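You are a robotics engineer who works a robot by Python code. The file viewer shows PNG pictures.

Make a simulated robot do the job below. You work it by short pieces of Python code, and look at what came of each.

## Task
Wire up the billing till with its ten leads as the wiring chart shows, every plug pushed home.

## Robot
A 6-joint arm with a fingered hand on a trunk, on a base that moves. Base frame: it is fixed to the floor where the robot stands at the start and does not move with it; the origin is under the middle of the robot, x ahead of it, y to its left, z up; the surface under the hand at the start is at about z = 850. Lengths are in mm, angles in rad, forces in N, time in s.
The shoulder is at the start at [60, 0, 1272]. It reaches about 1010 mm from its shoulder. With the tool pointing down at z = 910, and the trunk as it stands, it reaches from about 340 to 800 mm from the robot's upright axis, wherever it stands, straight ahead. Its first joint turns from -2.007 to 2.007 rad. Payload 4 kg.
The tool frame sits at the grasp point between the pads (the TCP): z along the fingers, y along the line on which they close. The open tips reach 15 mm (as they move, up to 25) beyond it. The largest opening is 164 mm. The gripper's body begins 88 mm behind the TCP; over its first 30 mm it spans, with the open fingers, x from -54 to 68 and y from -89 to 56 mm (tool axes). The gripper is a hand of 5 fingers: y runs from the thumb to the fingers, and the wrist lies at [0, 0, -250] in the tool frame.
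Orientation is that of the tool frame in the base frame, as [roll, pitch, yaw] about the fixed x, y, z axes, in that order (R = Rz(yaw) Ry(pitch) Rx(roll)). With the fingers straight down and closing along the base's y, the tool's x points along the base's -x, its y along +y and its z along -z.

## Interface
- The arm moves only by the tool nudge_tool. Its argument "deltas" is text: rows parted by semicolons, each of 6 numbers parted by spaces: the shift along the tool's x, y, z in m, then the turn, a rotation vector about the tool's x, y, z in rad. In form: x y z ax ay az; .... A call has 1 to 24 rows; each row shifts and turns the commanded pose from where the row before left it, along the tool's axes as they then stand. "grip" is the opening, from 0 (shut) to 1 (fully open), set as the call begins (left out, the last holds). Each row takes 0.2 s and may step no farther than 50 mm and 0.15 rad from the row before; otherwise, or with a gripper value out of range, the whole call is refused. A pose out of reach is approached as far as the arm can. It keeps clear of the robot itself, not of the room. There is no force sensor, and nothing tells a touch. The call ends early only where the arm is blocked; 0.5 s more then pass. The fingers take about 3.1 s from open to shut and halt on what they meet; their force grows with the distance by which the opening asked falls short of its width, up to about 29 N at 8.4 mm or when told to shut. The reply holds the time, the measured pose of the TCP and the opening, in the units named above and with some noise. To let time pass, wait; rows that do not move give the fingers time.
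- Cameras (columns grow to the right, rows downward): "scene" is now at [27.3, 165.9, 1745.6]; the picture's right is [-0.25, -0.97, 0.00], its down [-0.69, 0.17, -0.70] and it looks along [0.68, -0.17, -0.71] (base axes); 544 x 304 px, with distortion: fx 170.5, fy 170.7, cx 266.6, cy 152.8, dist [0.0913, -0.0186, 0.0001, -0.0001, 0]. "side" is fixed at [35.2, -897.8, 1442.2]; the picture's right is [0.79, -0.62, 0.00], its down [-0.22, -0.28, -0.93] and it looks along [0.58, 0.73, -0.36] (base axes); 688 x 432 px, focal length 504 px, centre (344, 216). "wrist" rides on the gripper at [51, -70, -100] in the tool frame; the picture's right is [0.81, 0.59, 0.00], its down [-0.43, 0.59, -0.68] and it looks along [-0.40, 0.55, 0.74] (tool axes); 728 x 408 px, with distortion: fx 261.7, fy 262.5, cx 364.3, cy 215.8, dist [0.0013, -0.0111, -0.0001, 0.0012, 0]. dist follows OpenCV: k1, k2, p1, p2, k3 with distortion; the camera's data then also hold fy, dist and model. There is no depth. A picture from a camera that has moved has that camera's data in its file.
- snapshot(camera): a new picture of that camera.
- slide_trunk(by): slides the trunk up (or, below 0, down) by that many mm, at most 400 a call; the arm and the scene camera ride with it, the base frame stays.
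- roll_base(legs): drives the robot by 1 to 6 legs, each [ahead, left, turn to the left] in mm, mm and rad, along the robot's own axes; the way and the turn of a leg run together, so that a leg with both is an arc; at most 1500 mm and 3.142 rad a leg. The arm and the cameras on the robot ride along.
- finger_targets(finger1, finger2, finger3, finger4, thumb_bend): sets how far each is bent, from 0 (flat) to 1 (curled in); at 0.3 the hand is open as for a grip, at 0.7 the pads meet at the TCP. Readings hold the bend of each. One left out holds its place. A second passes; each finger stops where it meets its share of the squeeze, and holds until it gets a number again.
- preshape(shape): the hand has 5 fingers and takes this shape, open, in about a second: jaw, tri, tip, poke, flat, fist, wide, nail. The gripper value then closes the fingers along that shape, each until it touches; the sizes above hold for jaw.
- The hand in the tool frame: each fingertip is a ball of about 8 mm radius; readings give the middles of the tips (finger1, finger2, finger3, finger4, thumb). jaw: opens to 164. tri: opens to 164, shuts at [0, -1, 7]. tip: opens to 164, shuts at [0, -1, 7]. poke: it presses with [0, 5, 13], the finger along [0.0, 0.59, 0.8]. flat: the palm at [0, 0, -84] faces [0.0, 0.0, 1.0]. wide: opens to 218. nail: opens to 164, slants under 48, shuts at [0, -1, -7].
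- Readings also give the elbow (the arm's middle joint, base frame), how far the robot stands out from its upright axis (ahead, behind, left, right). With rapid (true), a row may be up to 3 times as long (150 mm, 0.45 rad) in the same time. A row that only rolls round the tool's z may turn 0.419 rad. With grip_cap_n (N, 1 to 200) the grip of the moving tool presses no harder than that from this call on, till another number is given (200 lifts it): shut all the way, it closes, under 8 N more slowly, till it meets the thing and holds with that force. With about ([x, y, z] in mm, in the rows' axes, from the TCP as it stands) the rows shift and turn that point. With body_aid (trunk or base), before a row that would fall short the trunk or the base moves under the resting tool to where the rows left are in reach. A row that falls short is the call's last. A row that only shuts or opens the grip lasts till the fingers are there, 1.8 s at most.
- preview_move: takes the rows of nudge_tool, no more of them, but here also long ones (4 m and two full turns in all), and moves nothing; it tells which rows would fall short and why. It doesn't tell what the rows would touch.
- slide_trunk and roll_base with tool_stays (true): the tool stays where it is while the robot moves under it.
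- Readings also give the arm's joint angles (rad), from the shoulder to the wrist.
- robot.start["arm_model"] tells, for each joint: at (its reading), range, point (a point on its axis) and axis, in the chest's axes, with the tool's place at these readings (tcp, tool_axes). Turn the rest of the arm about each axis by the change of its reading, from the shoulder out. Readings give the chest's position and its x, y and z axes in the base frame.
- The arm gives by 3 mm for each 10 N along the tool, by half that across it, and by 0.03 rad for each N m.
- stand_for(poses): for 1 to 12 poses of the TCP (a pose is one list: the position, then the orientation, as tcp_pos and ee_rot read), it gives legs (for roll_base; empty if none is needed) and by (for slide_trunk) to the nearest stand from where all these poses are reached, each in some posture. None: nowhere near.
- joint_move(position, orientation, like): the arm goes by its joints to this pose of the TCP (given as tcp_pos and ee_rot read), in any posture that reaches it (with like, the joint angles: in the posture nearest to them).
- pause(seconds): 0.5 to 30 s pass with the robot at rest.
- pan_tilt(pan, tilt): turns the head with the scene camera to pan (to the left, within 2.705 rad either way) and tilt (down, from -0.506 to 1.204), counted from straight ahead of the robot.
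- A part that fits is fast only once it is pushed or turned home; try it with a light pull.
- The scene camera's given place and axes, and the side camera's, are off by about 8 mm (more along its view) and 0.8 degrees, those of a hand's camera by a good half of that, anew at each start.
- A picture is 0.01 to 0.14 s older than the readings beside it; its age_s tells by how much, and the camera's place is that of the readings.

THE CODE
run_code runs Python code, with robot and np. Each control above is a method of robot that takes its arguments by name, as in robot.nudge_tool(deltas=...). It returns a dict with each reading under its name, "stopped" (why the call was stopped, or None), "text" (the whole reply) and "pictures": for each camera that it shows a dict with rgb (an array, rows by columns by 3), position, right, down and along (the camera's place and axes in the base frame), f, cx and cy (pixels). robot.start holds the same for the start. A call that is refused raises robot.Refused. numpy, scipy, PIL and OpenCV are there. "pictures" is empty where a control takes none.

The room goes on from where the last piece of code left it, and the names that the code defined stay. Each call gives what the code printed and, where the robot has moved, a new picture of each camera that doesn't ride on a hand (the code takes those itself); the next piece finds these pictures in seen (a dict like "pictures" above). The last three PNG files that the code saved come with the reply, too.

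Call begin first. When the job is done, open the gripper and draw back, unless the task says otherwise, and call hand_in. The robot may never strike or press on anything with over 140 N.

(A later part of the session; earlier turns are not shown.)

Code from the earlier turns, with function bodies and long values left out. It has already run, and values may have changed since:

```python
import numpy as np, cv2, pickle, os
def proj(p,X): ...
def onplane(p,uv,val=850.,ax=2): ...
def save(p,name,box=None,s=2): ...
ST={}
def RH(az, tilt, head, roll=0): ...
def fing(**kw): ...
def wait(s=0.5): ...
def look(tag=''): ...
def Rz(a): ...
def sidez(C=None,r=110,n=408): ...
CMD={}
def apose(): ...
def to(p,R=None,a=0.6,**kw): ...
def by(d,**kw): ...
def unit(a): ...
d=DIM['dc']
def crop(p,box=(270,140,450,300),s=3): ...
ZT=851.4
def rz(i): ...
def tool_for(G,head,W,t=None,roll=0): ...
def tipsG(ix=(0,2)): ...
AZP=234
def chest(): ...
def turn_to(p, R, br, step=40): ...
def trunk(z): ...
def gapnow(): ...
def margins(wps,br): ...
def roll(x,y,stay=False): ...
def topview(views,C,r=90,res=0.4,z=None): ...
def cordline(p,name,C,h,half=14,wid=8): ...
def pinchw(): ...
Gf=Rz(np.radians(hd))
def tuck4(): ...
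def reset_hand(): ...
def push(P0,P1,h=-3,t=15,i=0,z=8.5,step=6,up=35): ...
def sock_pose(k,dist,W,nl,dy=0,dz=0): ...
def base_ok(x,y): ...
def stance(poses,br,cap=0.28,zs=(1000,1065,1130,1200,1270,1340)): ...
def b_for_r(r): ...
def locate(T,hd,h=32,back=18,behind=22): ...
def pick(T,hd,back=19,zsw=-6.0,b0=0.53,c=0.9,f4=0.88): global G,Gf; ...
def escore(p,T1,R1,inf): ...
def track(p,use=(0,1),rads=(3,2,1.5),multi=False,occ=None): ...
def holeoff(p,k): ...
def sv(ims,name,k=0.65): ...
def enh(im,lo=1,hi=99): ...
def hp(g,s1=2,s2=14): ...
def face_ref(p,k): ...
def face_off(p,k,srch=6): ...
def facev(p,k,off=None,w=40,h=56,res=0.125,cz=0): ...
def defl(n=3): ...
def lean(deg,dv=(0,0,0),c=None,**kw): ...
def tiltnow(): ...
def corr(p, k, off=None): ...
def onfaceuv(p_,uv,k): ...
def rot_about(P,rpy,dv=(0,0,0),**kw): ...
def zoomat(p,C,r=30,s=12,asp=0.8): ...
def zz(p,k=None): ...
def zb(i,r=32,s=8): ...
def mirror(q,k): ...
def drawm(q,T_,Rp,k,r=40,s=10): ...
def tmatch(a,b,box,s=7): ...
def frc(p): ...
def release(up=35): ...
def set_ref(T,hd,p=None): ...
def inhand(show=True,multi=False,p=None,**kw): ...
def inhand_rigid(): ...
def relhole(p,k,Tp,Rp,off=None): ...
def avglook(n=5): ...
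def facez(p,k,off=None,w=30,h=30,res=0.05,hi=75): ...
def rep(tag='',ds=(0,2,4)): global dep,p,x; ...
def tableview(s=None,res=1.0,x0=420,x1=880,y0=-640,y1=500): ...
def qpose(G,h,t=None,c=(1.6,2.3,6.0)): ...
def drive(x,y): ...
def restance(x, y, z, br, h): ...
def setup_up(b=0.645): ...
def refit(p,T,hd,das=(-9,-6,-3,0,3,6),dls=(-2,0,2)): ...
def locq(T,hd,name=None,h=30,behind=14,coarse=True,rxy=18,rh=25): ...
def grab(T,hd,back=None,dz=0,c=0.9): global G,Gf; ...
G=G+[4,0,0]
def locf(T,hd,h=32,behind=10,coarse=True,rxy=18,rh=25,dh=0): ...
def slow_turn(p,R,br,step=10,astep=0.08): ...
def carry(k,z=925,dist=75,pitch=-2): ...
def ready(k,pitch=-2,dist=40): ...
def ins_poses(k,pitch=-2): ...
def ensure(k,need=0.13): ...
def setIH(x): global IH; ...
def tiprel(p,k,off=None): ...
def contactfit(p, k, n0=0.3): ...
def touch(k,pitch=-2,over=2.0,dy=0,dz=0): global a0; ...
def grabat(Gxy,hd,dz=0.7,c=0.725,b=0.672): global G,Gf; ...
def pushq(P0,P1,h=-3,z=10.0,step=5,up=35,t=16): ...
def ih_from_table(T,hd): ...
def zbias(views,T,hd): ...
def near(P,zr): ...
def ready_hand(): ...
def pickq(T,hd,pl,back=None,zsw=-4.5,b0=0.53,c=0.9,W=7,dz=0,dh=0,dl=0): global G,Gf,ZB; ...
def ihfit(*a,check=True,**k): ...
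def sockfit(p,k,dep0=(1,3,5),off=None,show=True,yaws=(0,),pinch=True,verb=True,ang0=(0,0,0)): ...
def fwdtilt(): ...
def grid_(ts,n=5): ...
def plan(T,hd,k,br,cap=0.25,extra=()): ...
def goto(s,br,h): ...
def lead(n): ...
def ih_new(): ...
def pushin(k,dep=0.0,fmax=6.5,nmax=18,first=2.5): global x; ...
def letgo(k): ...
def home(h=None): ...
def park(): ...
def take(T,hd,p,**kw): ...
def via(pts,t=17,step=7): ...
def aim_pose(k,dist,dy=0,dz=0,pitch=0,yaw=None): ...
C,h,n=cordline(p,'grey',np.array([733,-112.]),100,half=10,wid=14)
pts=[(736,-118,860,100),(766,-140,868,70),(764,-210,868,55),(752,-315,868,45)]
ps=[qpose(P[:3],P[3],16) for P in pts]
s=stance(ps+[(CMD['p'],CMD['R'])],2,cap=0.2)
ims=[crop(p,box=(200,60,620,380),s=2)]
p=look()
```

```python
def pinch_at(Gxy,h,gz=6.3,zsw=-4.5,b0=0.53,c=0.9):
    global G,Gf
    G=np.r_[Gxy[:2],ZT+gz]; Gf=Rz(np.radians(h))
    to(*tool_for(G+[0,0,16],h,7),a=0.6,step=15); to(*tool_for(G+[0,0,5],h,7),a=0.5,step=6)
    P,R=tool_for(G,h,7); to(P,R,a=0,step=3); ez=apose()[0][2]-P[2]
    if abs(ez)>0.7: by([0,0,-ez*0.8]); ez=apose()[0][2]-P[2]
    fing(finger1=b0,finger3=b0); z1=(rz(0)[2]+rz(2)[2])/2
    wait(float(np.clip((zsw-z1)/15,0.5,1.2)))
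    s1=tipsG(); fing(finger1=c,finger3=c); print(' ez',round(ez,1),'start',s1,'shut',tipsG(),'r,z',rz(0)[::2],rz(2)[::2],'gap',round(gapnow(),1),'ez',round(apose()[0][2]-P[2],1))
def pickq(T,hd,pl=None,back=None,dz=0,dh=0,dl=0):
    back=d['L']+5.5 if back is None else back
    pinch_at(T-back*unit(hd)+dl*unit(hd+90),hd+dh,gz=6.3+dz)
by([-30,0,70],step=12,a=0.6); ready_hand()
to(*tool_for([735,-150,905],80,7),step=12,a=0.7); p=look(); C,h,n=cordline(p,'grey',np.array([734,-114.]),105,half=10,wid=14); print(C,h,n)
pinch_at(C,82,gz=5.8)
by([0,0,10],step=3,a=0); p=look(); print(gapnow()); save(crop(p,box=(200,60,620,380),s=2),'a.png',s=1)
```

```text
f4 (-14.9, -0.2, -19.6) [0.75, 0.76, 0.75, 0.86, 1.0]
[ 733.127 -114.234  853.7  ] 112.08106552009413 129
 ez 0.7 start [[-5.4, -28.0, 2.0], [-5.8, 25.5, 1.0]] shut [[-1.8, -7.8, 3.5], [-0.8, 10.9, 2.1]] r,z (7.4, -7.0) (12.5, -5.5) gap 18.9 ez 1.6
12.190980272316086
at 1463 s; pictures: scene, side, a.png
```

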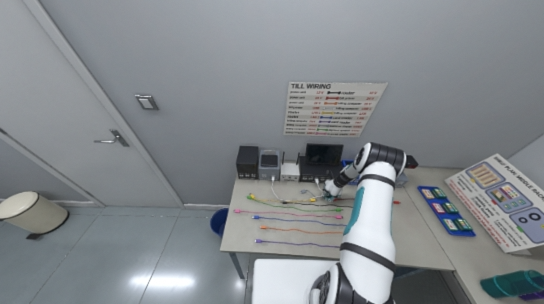

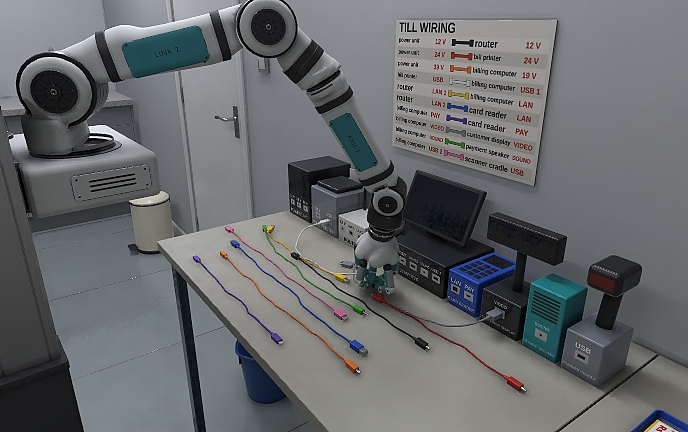

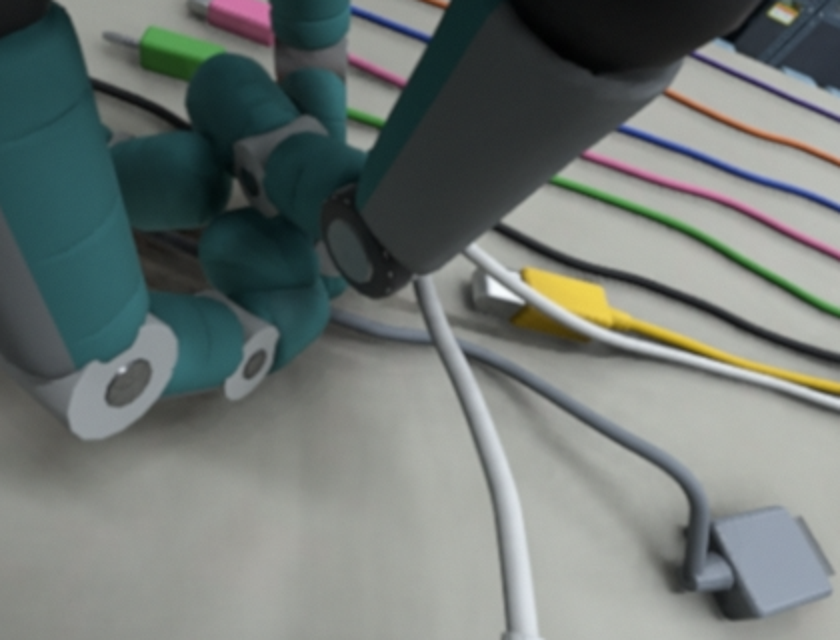

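```python
fing(finger1=0.62,finger3=0.62); by([-10,-10,70],step=12,a=0.6); fing(finger1=0.65,finger3=0.65)
ps=[qpose([758,-402,878],-5,16),qpose([725,-330,900],-60,16),qpose([730,-220,1110],-80,16),qpose([640,-260,900],-80,16)]
s=stance(ps,1,cap=0.22); print(s); goto(s,1,-60)
turn_to(*qpose([715,-405,940],-8,16),1); pA=look(); to(*qpose([705,-365,935],-45,16),step=12,a=0.7); pB=look()
save(np.hstack([pA['rgb'],pB['rgb']]),'c.png',s=1.2)
```

```text
(0.24, -20, -225, 1340.4)
base [-15.2, -230.0, -0.001]
[523.3, -226.3, 1059.7] [-0.119, 0.513, 0.0, 2.082, -0.482, 0.494, -0.935]
at 1487 s; pictures: scene, side, c.png
```

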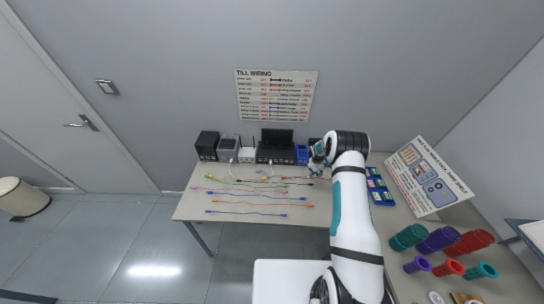

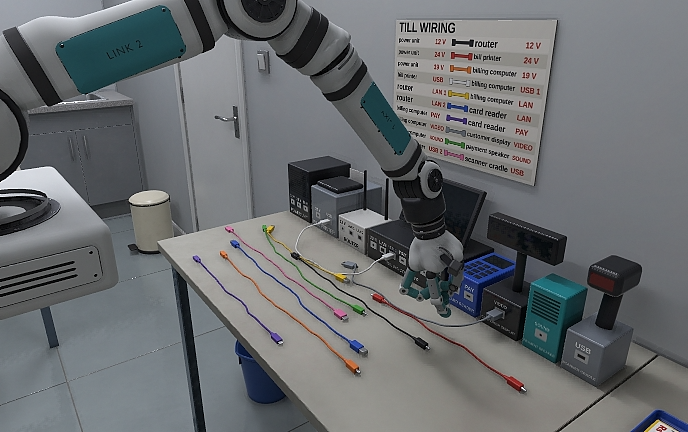

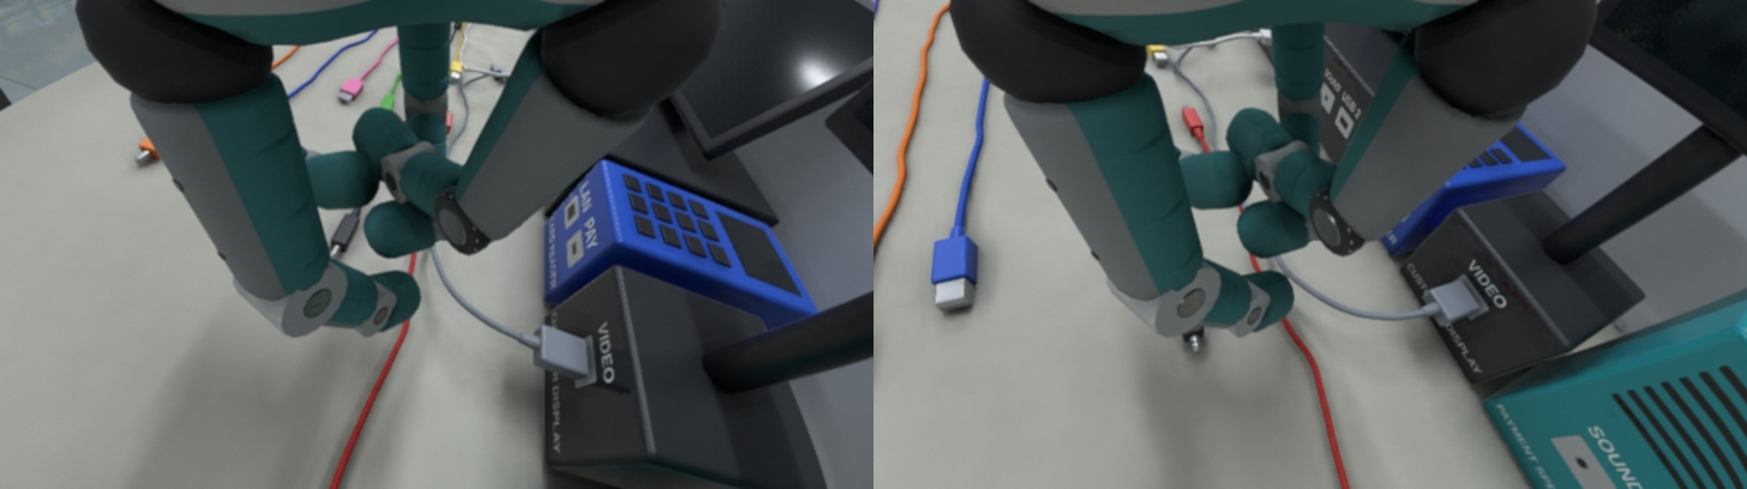

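```python
import inspect, types
fs=[(k,v) for k,v in globals().items() if isinstance(v,types.FunctionType) and not k.startswith('_')]
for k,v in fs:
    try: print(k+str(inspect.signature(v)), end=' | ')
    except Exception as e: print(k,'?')
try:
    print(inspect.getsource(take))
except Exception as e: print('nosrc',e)
save(tableview(res=0.75),'a.png',s=1)
```

```text
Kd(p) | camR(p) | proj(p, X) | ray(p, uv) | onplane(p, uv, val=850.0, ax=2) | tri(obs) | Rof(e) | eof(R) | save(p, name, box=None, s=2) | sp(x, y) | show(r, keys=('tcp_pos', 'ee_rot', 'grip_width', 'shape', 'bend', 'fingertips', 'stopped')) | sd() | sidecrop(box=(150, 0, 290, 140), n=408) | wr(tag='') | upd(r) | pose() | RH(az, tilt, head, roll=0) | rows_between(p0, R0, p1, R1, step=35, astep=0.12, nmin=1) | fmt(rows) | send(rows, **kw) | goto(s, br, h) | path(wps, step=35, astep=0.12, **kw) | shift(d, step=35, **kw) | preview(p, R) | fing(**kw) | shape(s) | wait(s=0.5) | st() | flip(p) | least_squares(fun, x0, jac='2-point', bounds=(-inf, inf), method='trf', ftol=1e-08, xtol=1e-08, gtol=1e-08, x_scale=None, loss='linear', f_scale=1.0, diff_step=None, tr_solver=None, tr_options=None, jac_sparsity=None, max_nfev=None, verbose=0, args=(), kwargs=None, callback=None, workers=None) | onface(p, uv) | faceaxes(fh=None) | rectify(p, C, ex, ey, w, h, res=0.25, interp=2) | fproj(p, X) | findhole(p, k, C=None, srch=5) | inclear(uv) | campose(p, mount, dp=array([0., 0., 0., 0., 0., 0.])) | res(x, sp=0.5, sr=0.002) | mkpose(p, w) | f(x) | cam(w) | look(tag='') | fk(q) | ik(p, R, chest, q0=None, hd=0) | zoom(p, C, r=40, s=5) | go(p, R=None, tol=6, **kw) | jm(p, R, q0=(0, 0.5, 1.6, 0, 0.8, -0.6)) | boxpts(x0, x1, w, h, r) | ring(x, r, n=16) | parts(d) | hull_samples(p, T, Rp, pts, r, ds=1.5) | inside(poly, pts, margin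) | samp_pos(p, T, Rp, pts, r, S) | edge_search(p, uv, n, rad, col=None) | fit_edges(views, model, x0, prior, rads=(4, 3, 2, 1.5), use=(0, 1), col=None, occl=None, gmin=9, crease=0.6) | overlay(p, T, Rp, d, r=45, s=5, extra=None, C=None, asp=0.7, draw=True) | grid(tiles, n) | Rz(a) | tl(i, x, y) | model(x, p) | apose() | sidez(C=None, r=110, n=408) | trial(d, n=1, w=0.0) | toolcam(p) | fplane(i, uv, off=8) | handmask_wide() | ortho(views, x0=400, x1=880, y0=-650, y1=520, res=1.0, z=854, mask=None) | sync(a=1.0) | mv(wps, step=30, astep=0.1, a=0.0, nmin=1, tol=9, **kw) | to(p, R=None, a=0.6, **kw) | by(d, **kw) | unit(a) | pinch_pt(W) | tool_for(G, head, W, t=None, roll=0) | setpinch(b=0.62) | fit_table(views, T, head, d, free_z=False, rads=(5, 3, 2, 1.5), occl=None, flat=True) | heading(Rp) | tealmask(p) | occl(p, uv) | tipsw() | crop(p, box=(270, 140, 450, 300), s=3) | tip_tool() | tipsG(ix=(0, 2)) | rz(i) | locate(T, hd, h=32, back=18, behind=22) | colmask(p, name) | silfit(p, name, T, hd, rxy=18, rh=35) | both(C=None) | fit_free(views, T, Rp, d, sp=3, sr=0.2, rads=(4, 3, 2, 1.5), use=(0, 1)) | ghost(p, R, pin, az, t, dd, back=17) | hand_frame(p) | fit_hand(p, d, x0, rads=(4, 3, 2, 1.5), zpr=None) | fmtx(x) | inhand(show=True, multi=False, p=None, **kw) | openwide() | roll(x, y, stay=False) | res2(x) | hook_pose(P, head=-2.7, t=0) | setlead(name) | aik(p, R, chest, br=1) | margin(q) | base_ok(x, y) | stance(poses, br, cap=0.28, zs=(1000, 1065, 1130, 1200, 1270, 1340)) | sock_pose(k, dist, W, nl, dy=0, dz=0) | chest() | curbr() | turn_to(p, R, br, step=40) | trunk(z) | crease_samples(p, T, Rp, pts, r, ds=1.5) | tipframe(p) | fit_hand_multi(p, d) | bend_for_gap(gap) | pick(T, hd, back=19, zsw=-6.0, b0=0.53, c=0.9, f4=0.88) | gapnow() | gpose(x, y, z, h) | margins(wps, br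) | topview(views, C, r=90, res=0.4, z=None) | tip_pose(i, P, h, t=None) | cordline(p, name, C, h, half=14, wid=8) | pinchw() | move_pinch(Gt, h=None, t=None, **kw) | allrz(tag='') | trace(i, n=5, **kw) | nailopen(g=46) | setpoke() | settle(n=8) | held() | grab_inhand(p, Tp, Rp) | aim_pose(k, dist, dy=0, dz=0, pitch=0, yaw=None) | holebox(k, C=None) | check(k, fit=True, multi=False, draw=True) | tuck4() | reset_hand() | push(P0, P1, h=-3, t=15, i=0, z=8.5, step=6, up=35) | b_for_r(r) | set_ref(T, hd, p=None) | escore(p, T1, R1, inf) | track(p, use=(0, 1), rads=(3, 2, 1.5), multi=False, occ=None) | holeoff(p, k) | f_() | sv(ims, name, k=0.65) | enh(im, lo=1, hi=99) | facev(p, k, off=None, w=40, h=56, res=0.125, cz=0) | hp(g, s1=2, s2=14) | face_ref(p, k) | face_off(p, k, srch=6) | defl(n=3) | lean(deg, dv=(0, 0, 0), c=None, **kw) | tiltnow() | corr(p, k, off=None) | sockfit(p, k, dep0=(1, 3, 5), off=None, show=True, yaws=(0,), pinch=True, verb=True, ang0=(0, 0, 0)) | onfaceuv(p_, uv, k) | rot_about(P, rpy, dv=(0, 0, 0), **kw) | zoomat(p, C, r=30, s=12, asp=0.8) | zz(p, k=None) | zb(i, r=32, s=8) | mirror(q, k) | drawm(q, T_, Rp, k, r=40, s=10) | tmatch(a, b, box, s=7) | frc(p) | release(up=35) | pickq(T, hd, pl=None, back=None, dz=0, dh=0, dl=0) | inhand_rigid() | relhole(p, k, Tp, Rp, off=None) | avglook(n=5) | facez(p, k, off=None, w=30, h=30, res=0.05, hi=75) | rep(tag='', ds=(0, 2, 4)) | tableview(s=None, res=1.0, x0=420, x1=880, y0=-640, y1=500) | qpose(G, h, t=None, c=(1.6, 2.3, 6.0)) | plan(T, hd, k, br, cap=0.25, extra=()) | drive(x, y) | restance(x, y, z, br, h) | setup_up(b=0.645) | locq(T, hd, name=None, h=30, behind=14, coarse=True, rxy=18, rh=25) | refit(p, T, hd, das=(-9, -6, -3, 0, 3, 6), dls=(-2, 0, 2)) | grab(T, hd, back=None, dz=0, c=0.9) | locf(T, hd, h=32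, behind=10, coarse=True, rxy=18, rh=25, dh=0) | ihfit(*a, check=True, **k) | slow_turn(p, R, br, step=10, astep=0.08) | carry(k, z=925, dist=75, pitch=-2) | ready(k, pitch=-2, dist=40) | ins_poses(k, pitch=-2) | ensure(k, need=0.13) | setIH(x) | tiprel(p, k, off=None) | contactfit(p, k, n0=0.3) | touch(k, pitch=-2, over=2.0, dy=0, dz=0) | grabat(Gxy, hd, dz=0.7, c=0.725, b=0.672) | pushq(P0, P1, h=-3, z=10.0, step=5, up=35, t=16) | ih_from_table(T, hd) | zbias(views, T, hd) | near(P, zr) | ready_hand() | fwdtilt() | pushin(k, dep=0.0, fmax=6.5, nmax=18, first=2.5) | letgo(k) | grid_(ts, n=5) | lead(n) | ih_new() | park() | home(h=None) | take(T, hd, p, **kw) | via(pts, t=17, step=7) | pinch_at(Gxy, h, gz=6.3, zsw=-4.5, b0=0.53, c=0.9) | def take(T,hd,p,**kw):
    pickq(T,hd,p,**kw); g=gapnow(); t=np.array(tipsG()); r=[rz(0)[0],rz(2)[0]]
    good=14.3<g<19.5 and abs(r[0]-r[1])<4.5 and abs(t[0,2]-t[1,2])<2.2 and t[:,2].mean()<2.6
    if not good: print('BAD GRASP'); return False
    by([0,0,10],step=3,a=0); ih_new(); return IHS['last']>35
at 1487 s; pictures: a.png
```

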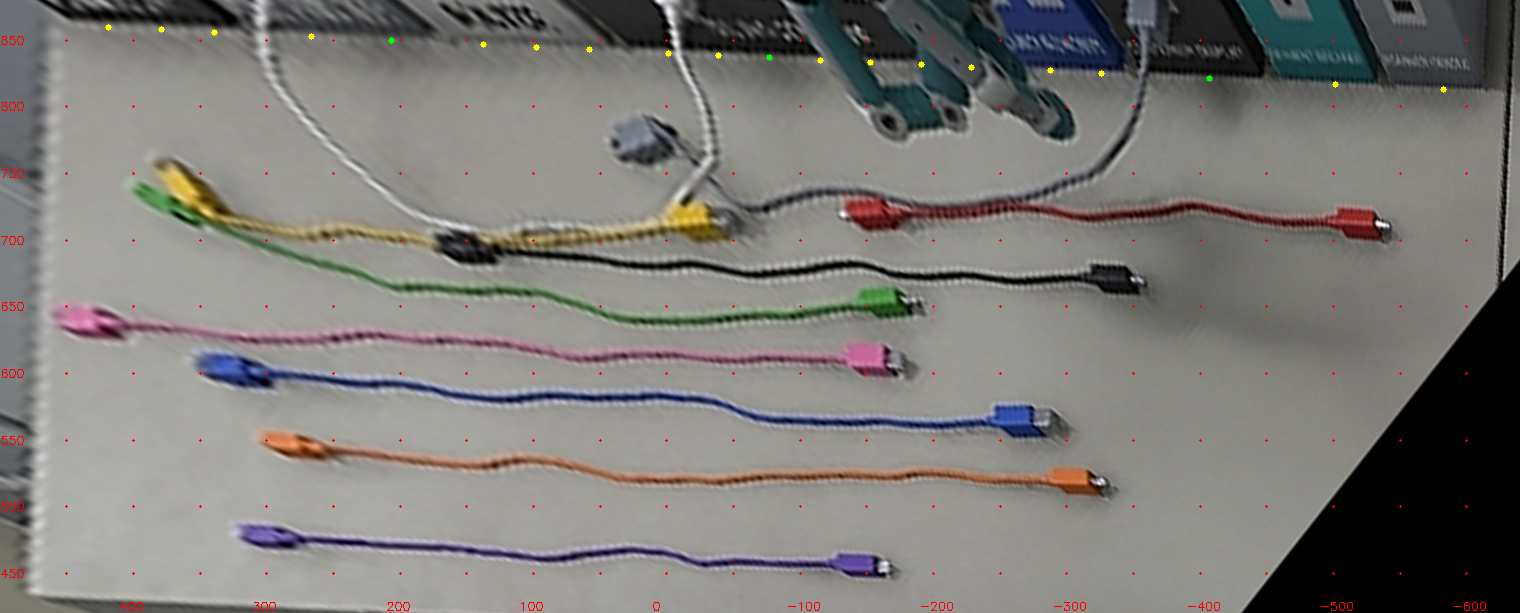

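```python
sv([pA['rgb'],pB['rgb']],'a.png',k=1.0)
print(ST)
```

```text
{'stopped': None, 'time': 1487.2, 'tcp_pos': [703.8, -367.8, 943.6], 'ee_rot': [-2.916, 0.161, -2.966], 'grip_width': 45.7, 'shape': 'fingers', 'bend': [0.65, 0.76, 0.65, 0.86, 1.0], 'fingertips': [[17.3, -5.1, 6.5], [15.1, 21.4, -31.7], [-11.1, 15.2, 7.0], [14.0, 3.6, -19.0], [0.2, 27.7, -39.6]], 'joint angles': [0.145, 1.082, 0.0, 1.372, -0.349, 0.487, -1.583], 'elbow': [370.0, -277.0, 1475.2], 'trunk travel left (down, up)': [-869.0, 121.0], 'robot x, y, heading': [-15.2, -230.0, -0.001], 'stands out': [762.0, 329.0, 312.0, 320.0], 'chest position': [-13.7, -227.6, 1340.3], 'chest axes': [[1.0, -0.0037, -0.0022], [0.0037, 1.0, -0.0004], [0.0022, 0.0004, 1.0]], 'head pan, tilt': [-0.002, 0.801], "joints allow a turn about the tool's z of": [4.538, -1.396], 'out of reach, approached as far as the arm can': 'row 5 (row 5: joint 6 at its end (1 is at the shoulder); short by 11.0 mm and 0.017 rad)'}
at 1487 s; pictures: none, as the robot has not moved
```

```python
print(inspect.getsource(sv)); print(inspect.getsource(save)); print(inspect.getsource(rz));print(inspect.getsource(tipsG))
def mark(p,pts,C,r=70,s=4):
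    im=p['rgb'].copy(); c=proj(p,np.array(C,float)); c=np.ravel(c); x0=int(np.clip(c[0]-r*1.3,0,728-2.6*r)); y0=int(np.clip(c[1]-r,0,408-2*r))
    im=cv2.resize(im[y0:y0+2*r,x0:x0+int(2.6*r)],None,fx=s,fy=s,interpolation=cv2.INTER_CUBIC)
    for X in pts:
        u=np.ravel(proj(p,np.array(X,float))); cv2.circle(im,(int((u[0]-x0+.5)*s),int((u[1]-y0+.5)*s)),3,(255,0,255),-1)
    return im
pts=[(784,-405,895),(760,-400,889),(725,-320,854)]
save(np.hstack([mark(pA,pts,pts[1],90),mark(pB,pts,pts[1],90)]),'a.png',s=1)
print(pA['position'],pB['position'])
```

```text
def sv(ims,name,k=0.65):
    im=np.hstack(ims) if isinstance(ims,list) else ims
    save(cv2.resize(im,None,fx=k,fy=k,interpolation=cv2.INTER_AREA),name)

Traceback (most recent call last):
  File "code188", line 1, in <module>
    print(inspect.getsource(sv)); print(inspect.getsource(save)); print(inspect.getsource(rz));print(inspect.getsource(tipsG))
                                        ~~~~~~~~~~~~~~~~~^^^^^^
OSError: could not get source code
at 1487 s; pictures: none, as the robot has not moved
```

```python
def mark(p,pts,C,r=70,s=4):
    im=p['rgb'].copy(); c=proj(p,np.array(C,float)); c=np.ravel(c); x0=int(np.clip(c[0]-r*1.0,0,728-2*r)); y0=int(np.clip(c[1]-r,0,408-2*r))
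    im=cv2.resize(im[y0:y0+2*r,x0:x0+int(2*r)],None,fx=s,fy=s,interpolation=cv2.INTER_CUBIC)
    for X in pts:
        u=np.ravel(proj(p,np.array(X,float))); cv2.circle(im,(int((u[0]-x0+.5)*s),int((u[1]-y0+.5)*s)),3,(255,0,255),-1)
    return im
pts=[(784,-405,895),(760,-400,889),(725,-320,854)]
save(np.hstack([mark(pA,pts,pts[1],90),mark(pB,pts,pts[1],90)]),'c.png',s=1)
print(pA['position'],pB['position'])
```

```text
[ 704.256 -476.663 1049.335] [ 651.219 -420.41  1047.486]
at 1487 s; pictures: c.png
```

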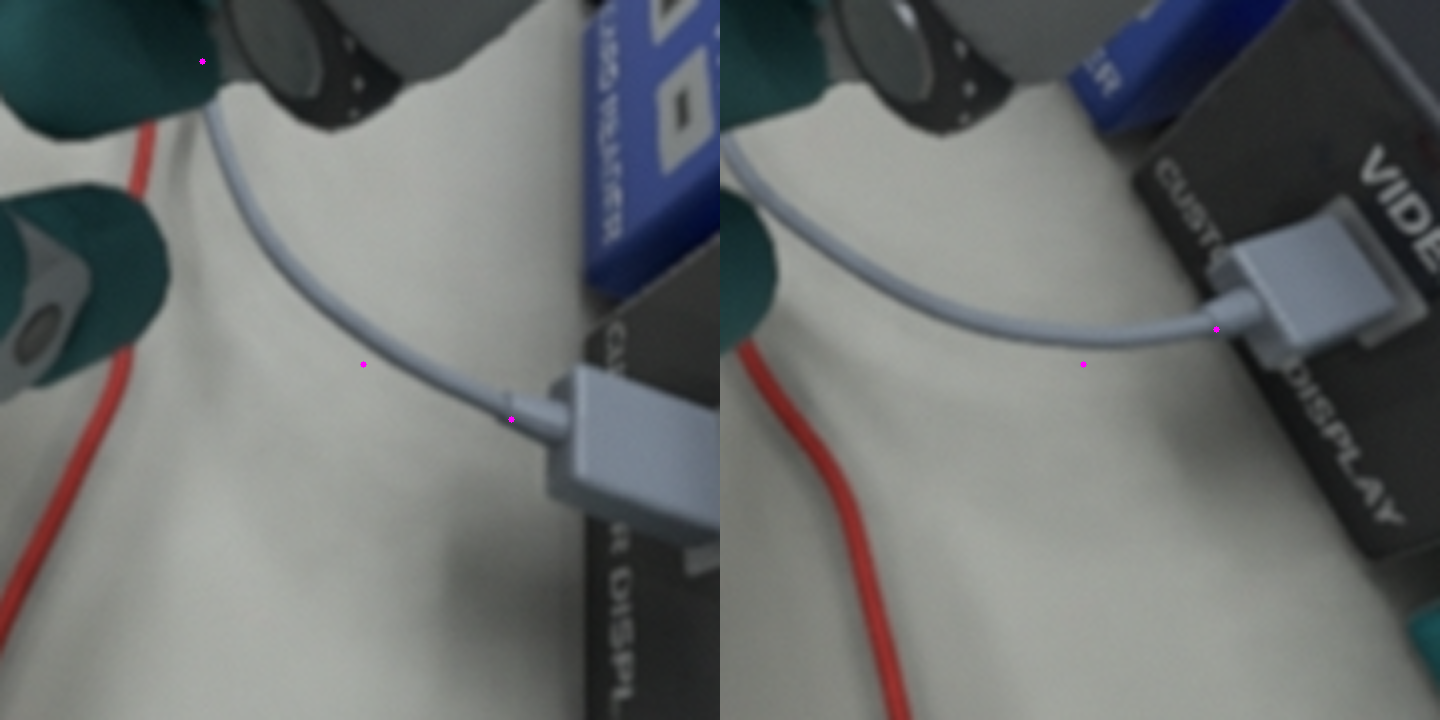

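```python
def unmark(p,uv,C,r=90,s=4):
    c=np.ravel(proj(p,np.array(C,float))); x0=int(np.clip(c[0]-r,0,728-2*r)); y0=int(np.clip(c[1]-r,0,408-2*r))
    return np.array(uv,float)/s-.5+[x0,y0]
ca=unmark(pA,[(507,405),(450,380),(400,353),(350,320),(300,280),(265,235),(235,175),(212,115)],pts[1])
cb=unmark(pB,np.array([(1210,320),(1160,331),(1100,337),(1040,332),(980,318),(920,294),(860,262),(800,220),(755,178),(725,140)])-[720,0],pts[1])
cbi=np.array([cb[i]+(cb[i+1]-cb[i])*t for i in range(len(cb)-1) for t in np.linspace(0,1,20)])
def dirof(p,uv):
    X=np.ravel(onplane(p,np.array(uv),850.0)); v=X-np.array(p['position']); return v/np.linalg.norm(v)
def meet(p,a,q,b):
    o1,o2=np.array(p['position']),np.array(q['position']); v1,v2=dirof(p,a),dirof(q,b)
    t=np.linalg.lstsq(np.c_[v1,-v2],o2-o1,rcond=None)[0]; X1,X2=o1+t[0]*v1,o2+t[1]*v2; return np.linalg.norm(X1-X2),(X1+X2)/2
for a in ca:
    r_=min((meet(pA,a,pB,b) for b in cbi),key=lambda z:z[0]); print(r_[1].round(1),round(r_[0],2))
print([rz(i) for i in range(5)])
```

```text
[ 782.9 -403.   895.6] 0.04
[ 773.4 -400.8  894. ] 0.12
[ 764.7 -398.2  893.1] 0.02
[ 756.9 -392.6  888.5] 0.08
[ 755.9 -369.9  856.2] 0.36
[ 741.3 -377.   882.1] 1.03
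[ 732.  -371.5  889.4] 0.0
[ 726.3 -355.3  882.9] 0.05
[(18.0, 0.5, 6.5), (26.2, 0.4, -31.7), (18.8, 0.0, 7.0), (-14.4, 0.9, -19.0), (-27.7, 0.2, -39.6)]
at 1487 s; pictures: none, as the robot has not moved
```

```python
tiles=[]
G=np.array([749,-387,872.]); Gf=Rz(np.radians(-38)); cc=np.array([1.6,2.3,7.7])
print(margins([qpose(G,-38,12,cc),qpose([725,-300,876],-80,12,cc),qpose([735,-215,876],-88,12,cc),qpose([720,-240,1070],-88,12,cc),qpose([620,-260,1070],-88,12,cc),qpose([600,-470,875],-88,12,cc)],1))
to(*qpose(G+[0,0,50],-38,12,cc),a=0.7,step=15); p=look(); tiles.append(mark(p,[G],G,70))
to(*qpose(G,-38,12,cc),a=0.5,step=6); p=look(); tiles.append(mark(p,[G],G,70)); print(tipsG())
save(np.hstack(tiles),'c.png',s=1)
```

```text
[0.24, 0.26, 0.18, 0.37, 0.6, 0.36]
[[-3.4, -17.6, 1.4], [-3.0, 17.3, 0.8]]
at 1491 s; pictures: scene, side, c.png
```

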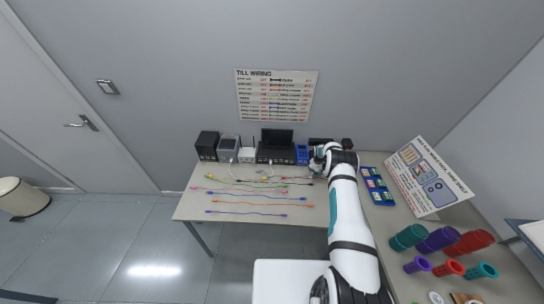

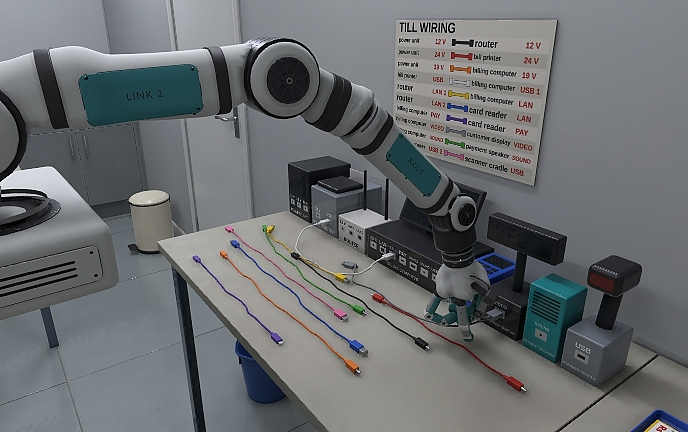

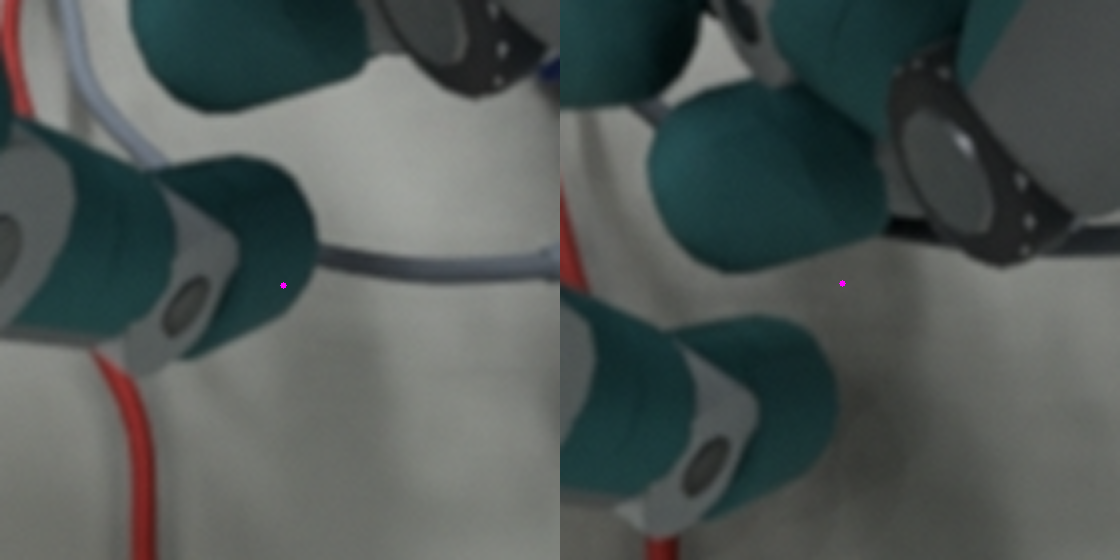

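```python
tiles=[]
fing(finger1=0.725,finger3=0.725); print(tipsG(),rz(0),rz(2),gapnow()); p=look(); tiles.append(mark(p,[G],G,100,3))
via([(735,-368,876,-50),(727,-345,876,-68)],t=12,step=5); p=look(); tiles.append(mark(p,[],pinchw(),100,3)); print(rz(0),rz(2),defl(1))
save(np.hstack(tiles),'c.png',s=1); save(sidez(pinchw(),70,500),'b.png',s=1)
```

```text
[[0.1, -7.6, 3.3], [-0.6, 5.9, 3.7]] (7.3, -0.1, 5.3) (7.0, -0.5, 4.7) 13.476275449841475
via ok, gap 13.5
(7.3, -0.1, 5.3) (7.0, -0.5, 4.7) (array([-0.1, -0.1,  0.1]), array([-0.07, -0.07,  0.02]))
at 1494 s; pictures: scene, side, c.png, b.png
```

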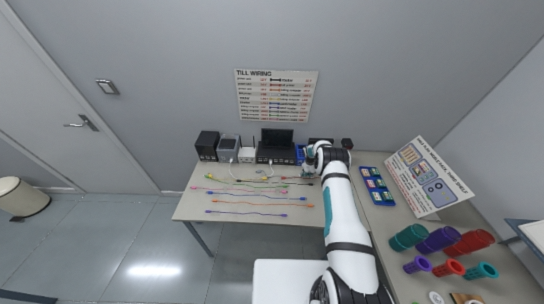

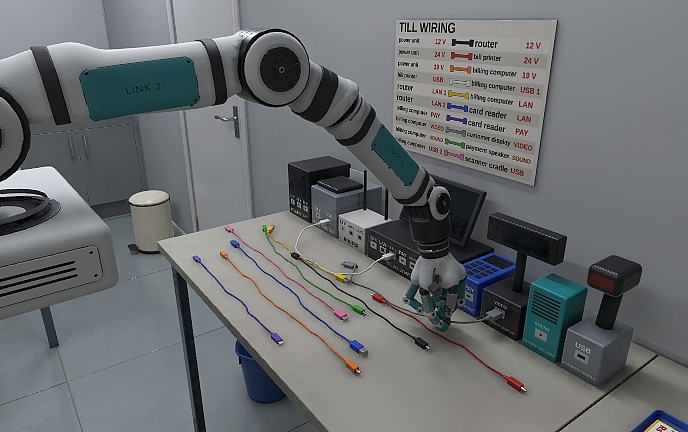

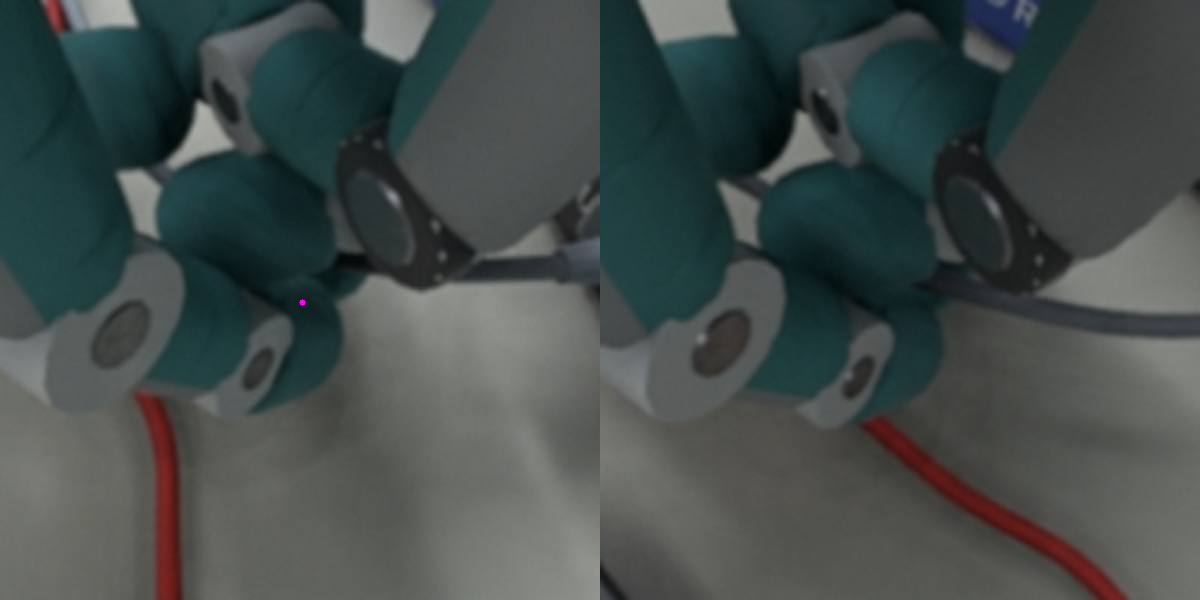

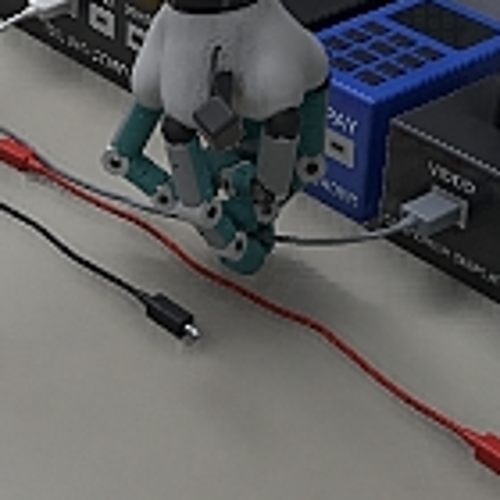

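```python
tiles=[]
via([(727,-315,876,-80),(730,-280,876,-85)],t=12,step=5); tiles.append(sidez(np.array([740,-270,880.]),150,600)); print(rz(0),rz(2),defl(1))
via([(736,-220,878,-88)],t=12,step=5); tiles.append(sidez(np.array([740,-230,880.]),150,600)); print(rz(0),rz(2),defl(1))
save(np.hstack(tiles),'b.png',s=1)
```

```text
via ok, gap 13.5
(7.3, -0.1, 5.3) (7.0, -0.5, 4.7) (array([-0.2,  0. ,  0. ]), array([ 0.03,  0.03, -0.04]))
via ok, gap 13.5
(7.3, -0.1, 5.3) (7.0, -0.5, 4.7) (array([ 0.6, -0.5, -0.3]), array([ 0.05, -0.  , -0.07]))
at 1501 s; pictures: scene, side, b.png
```

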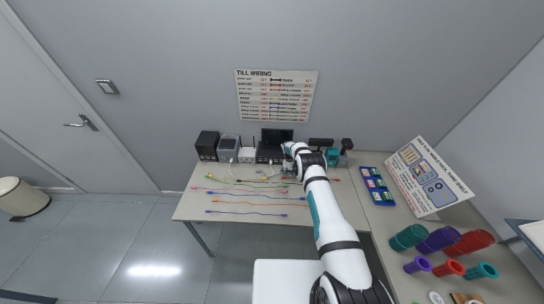

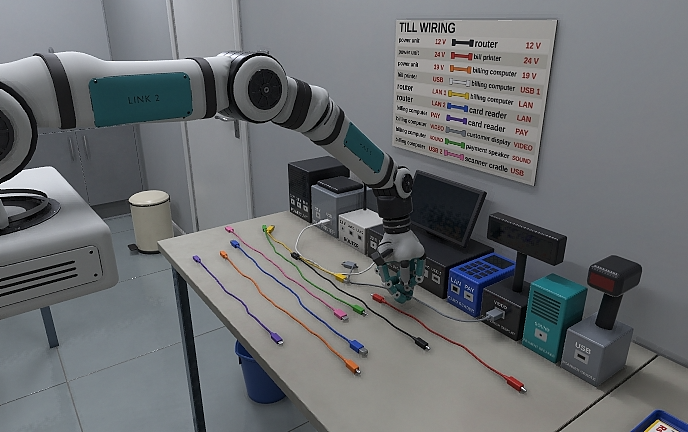

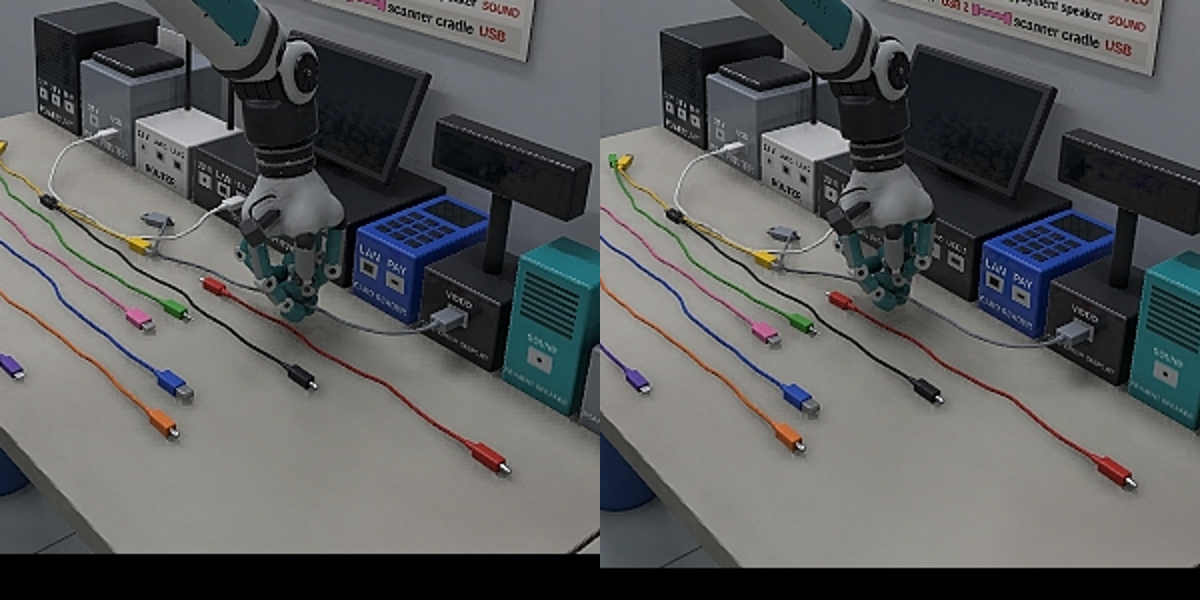

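```python
tiles=[]
for P in [(738,-250,940,-88),(738,-290,985,-88),(735,-310,1030,-88)]:
    via([P],t=12,step=6); tiles.append(sidez(np.array([740,-170,930.]),200,500)); print(rz(0),rz(2),defl(1))
save(np.hstack(tiles),'b.png',s=1)
```

```text
via ok, gap 13.5
(7.3, -0.1, 5.3) (7.0, -0.5, 4.7) (array([-0.1,  0.2,  0. ]), array([ 0.06, -0.02, -0.05]))
via ok, gap 13.8
(7.3, -0.1, 5.3) (7.0, 0.5, 4.6) (array([ 0.1,  0. , -0. ]), array([-0.1 ,  0.03, -0.05]))
via ok, gap 13.8
(7.3, -0.1, 5.3) (7.0, 0.5, 4.6) (array([-0.1, -0.1, -0.2]), array([0.03, 0.02, 0.11]))
at 1510 s; pictures: scene, side, b.png
```

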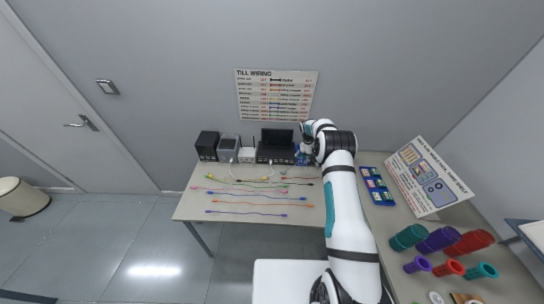

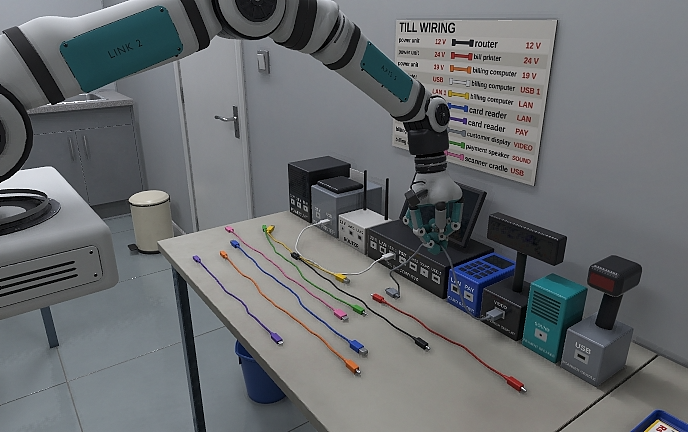

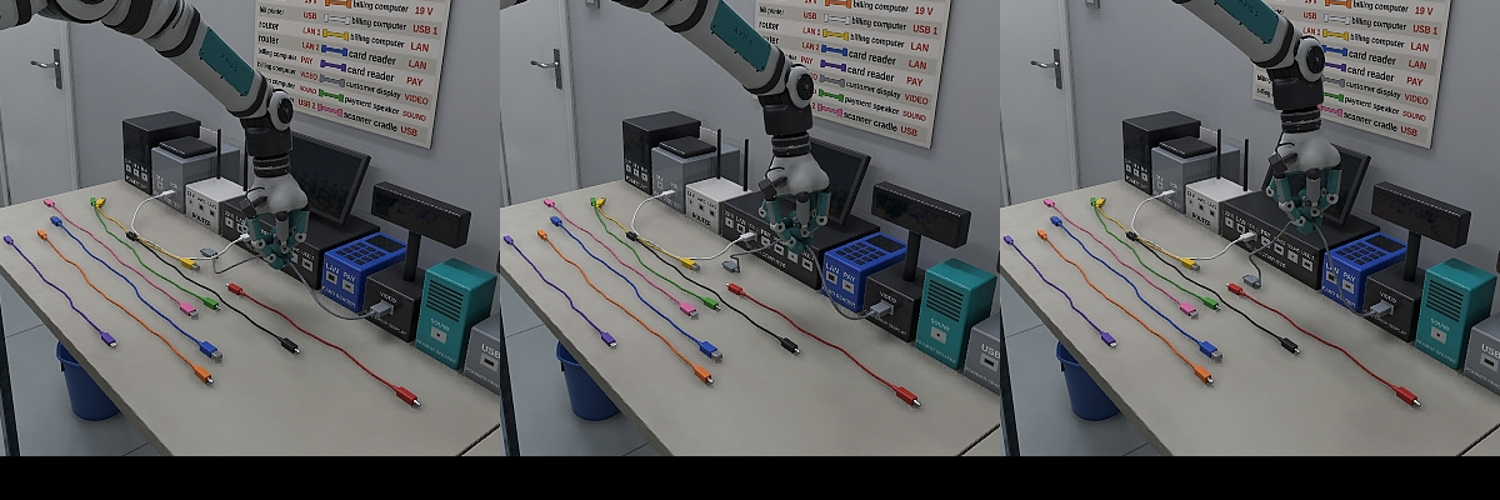

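```python
tiles=[sidez(np.array([750,-200,930.]),130,500)]
for P in [(725,-280,1080,-88),(700,-280,1120,-88)]:
    via([P],t=12,step=6); tiles.append(sidez(np.array([730,-230,980.]),170,500)); print(rz(0),rz(2),defl(1))
save(np.hstack(tiles),'b.png',s=1); p=look(); save(p['rgb'],'c.png',s=1)
```

```text
via ok, gap 17.1
(6.9, -2.1, 5.0) (9.9, 0.9, 6.7) (array([-0.5,  0.4,  0.3]), array([ 0.01, -0.04,  0.  ]))
via ok, gap 13.1
(5.0, -0.8, 5.3) (8.0, 1.5, 5.8) (array([0.3, 0.1, 0.2]), array([ 0.  , -0.05,  0.01]))
at 1515 s; pictures: scene, side, b.png, c.png
```

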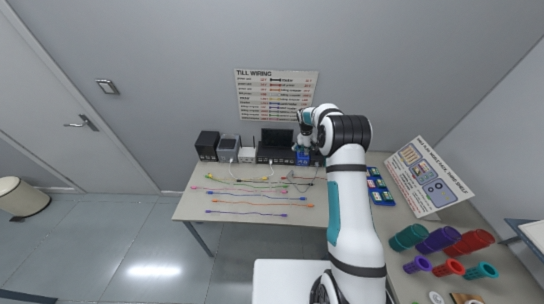

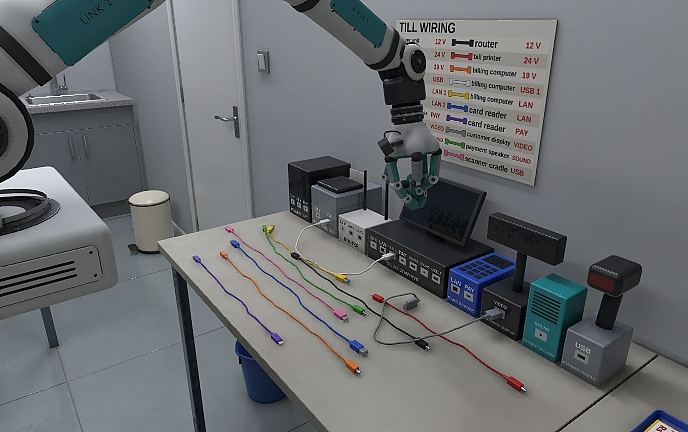

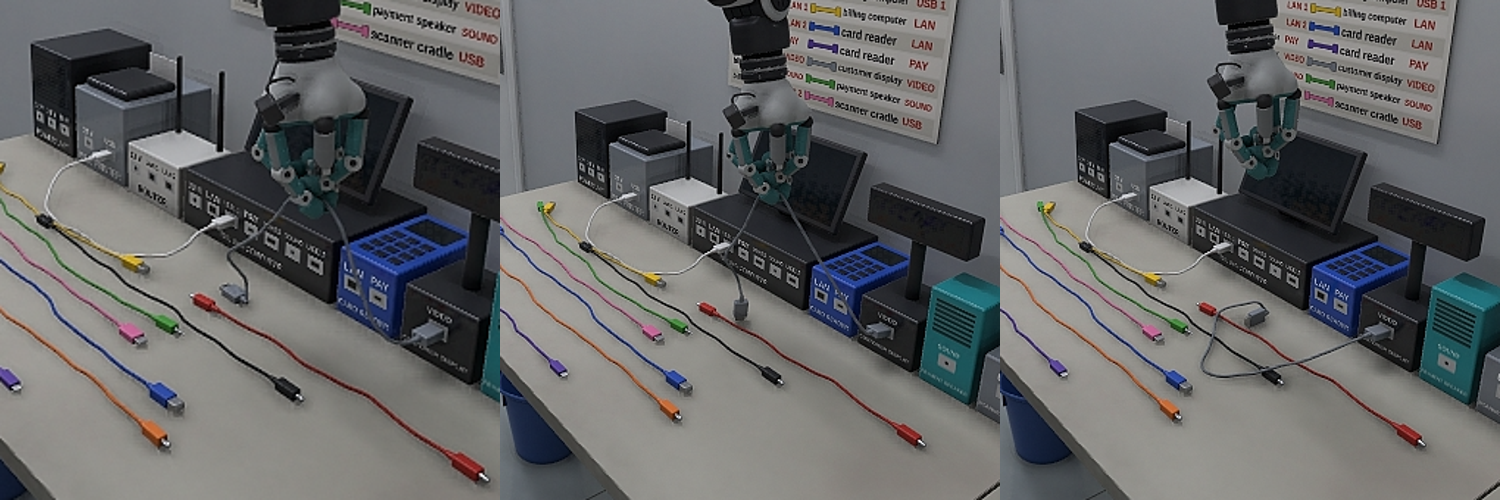

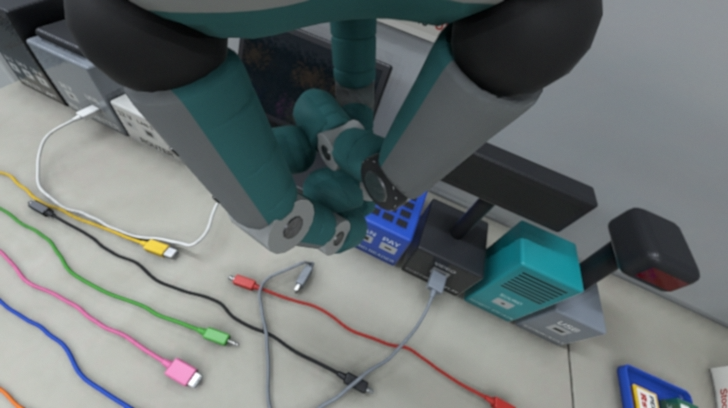

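```python
tiles=[]
to(np.array([690,-250,1000.]),RH(AZP,12,-88),step=25,a=0.7); ready_hand()
to(np.array([700,-230,950.]),RH(AZP,12,-60),step=25,a=0.7); p=avglook(3); save(p['rgb'],'c.png',s=2)
save(topview([p],np.array([700,-290,855.]),r=140,res=0.35),'a.png',s=1)
```

```text
f4 (-14.8, -0.3, -18.9) [0.75, 0.76, 0.75, 0.86, 1.0]
at 1528 s; pictures: scene, side, c.png, a.png
```

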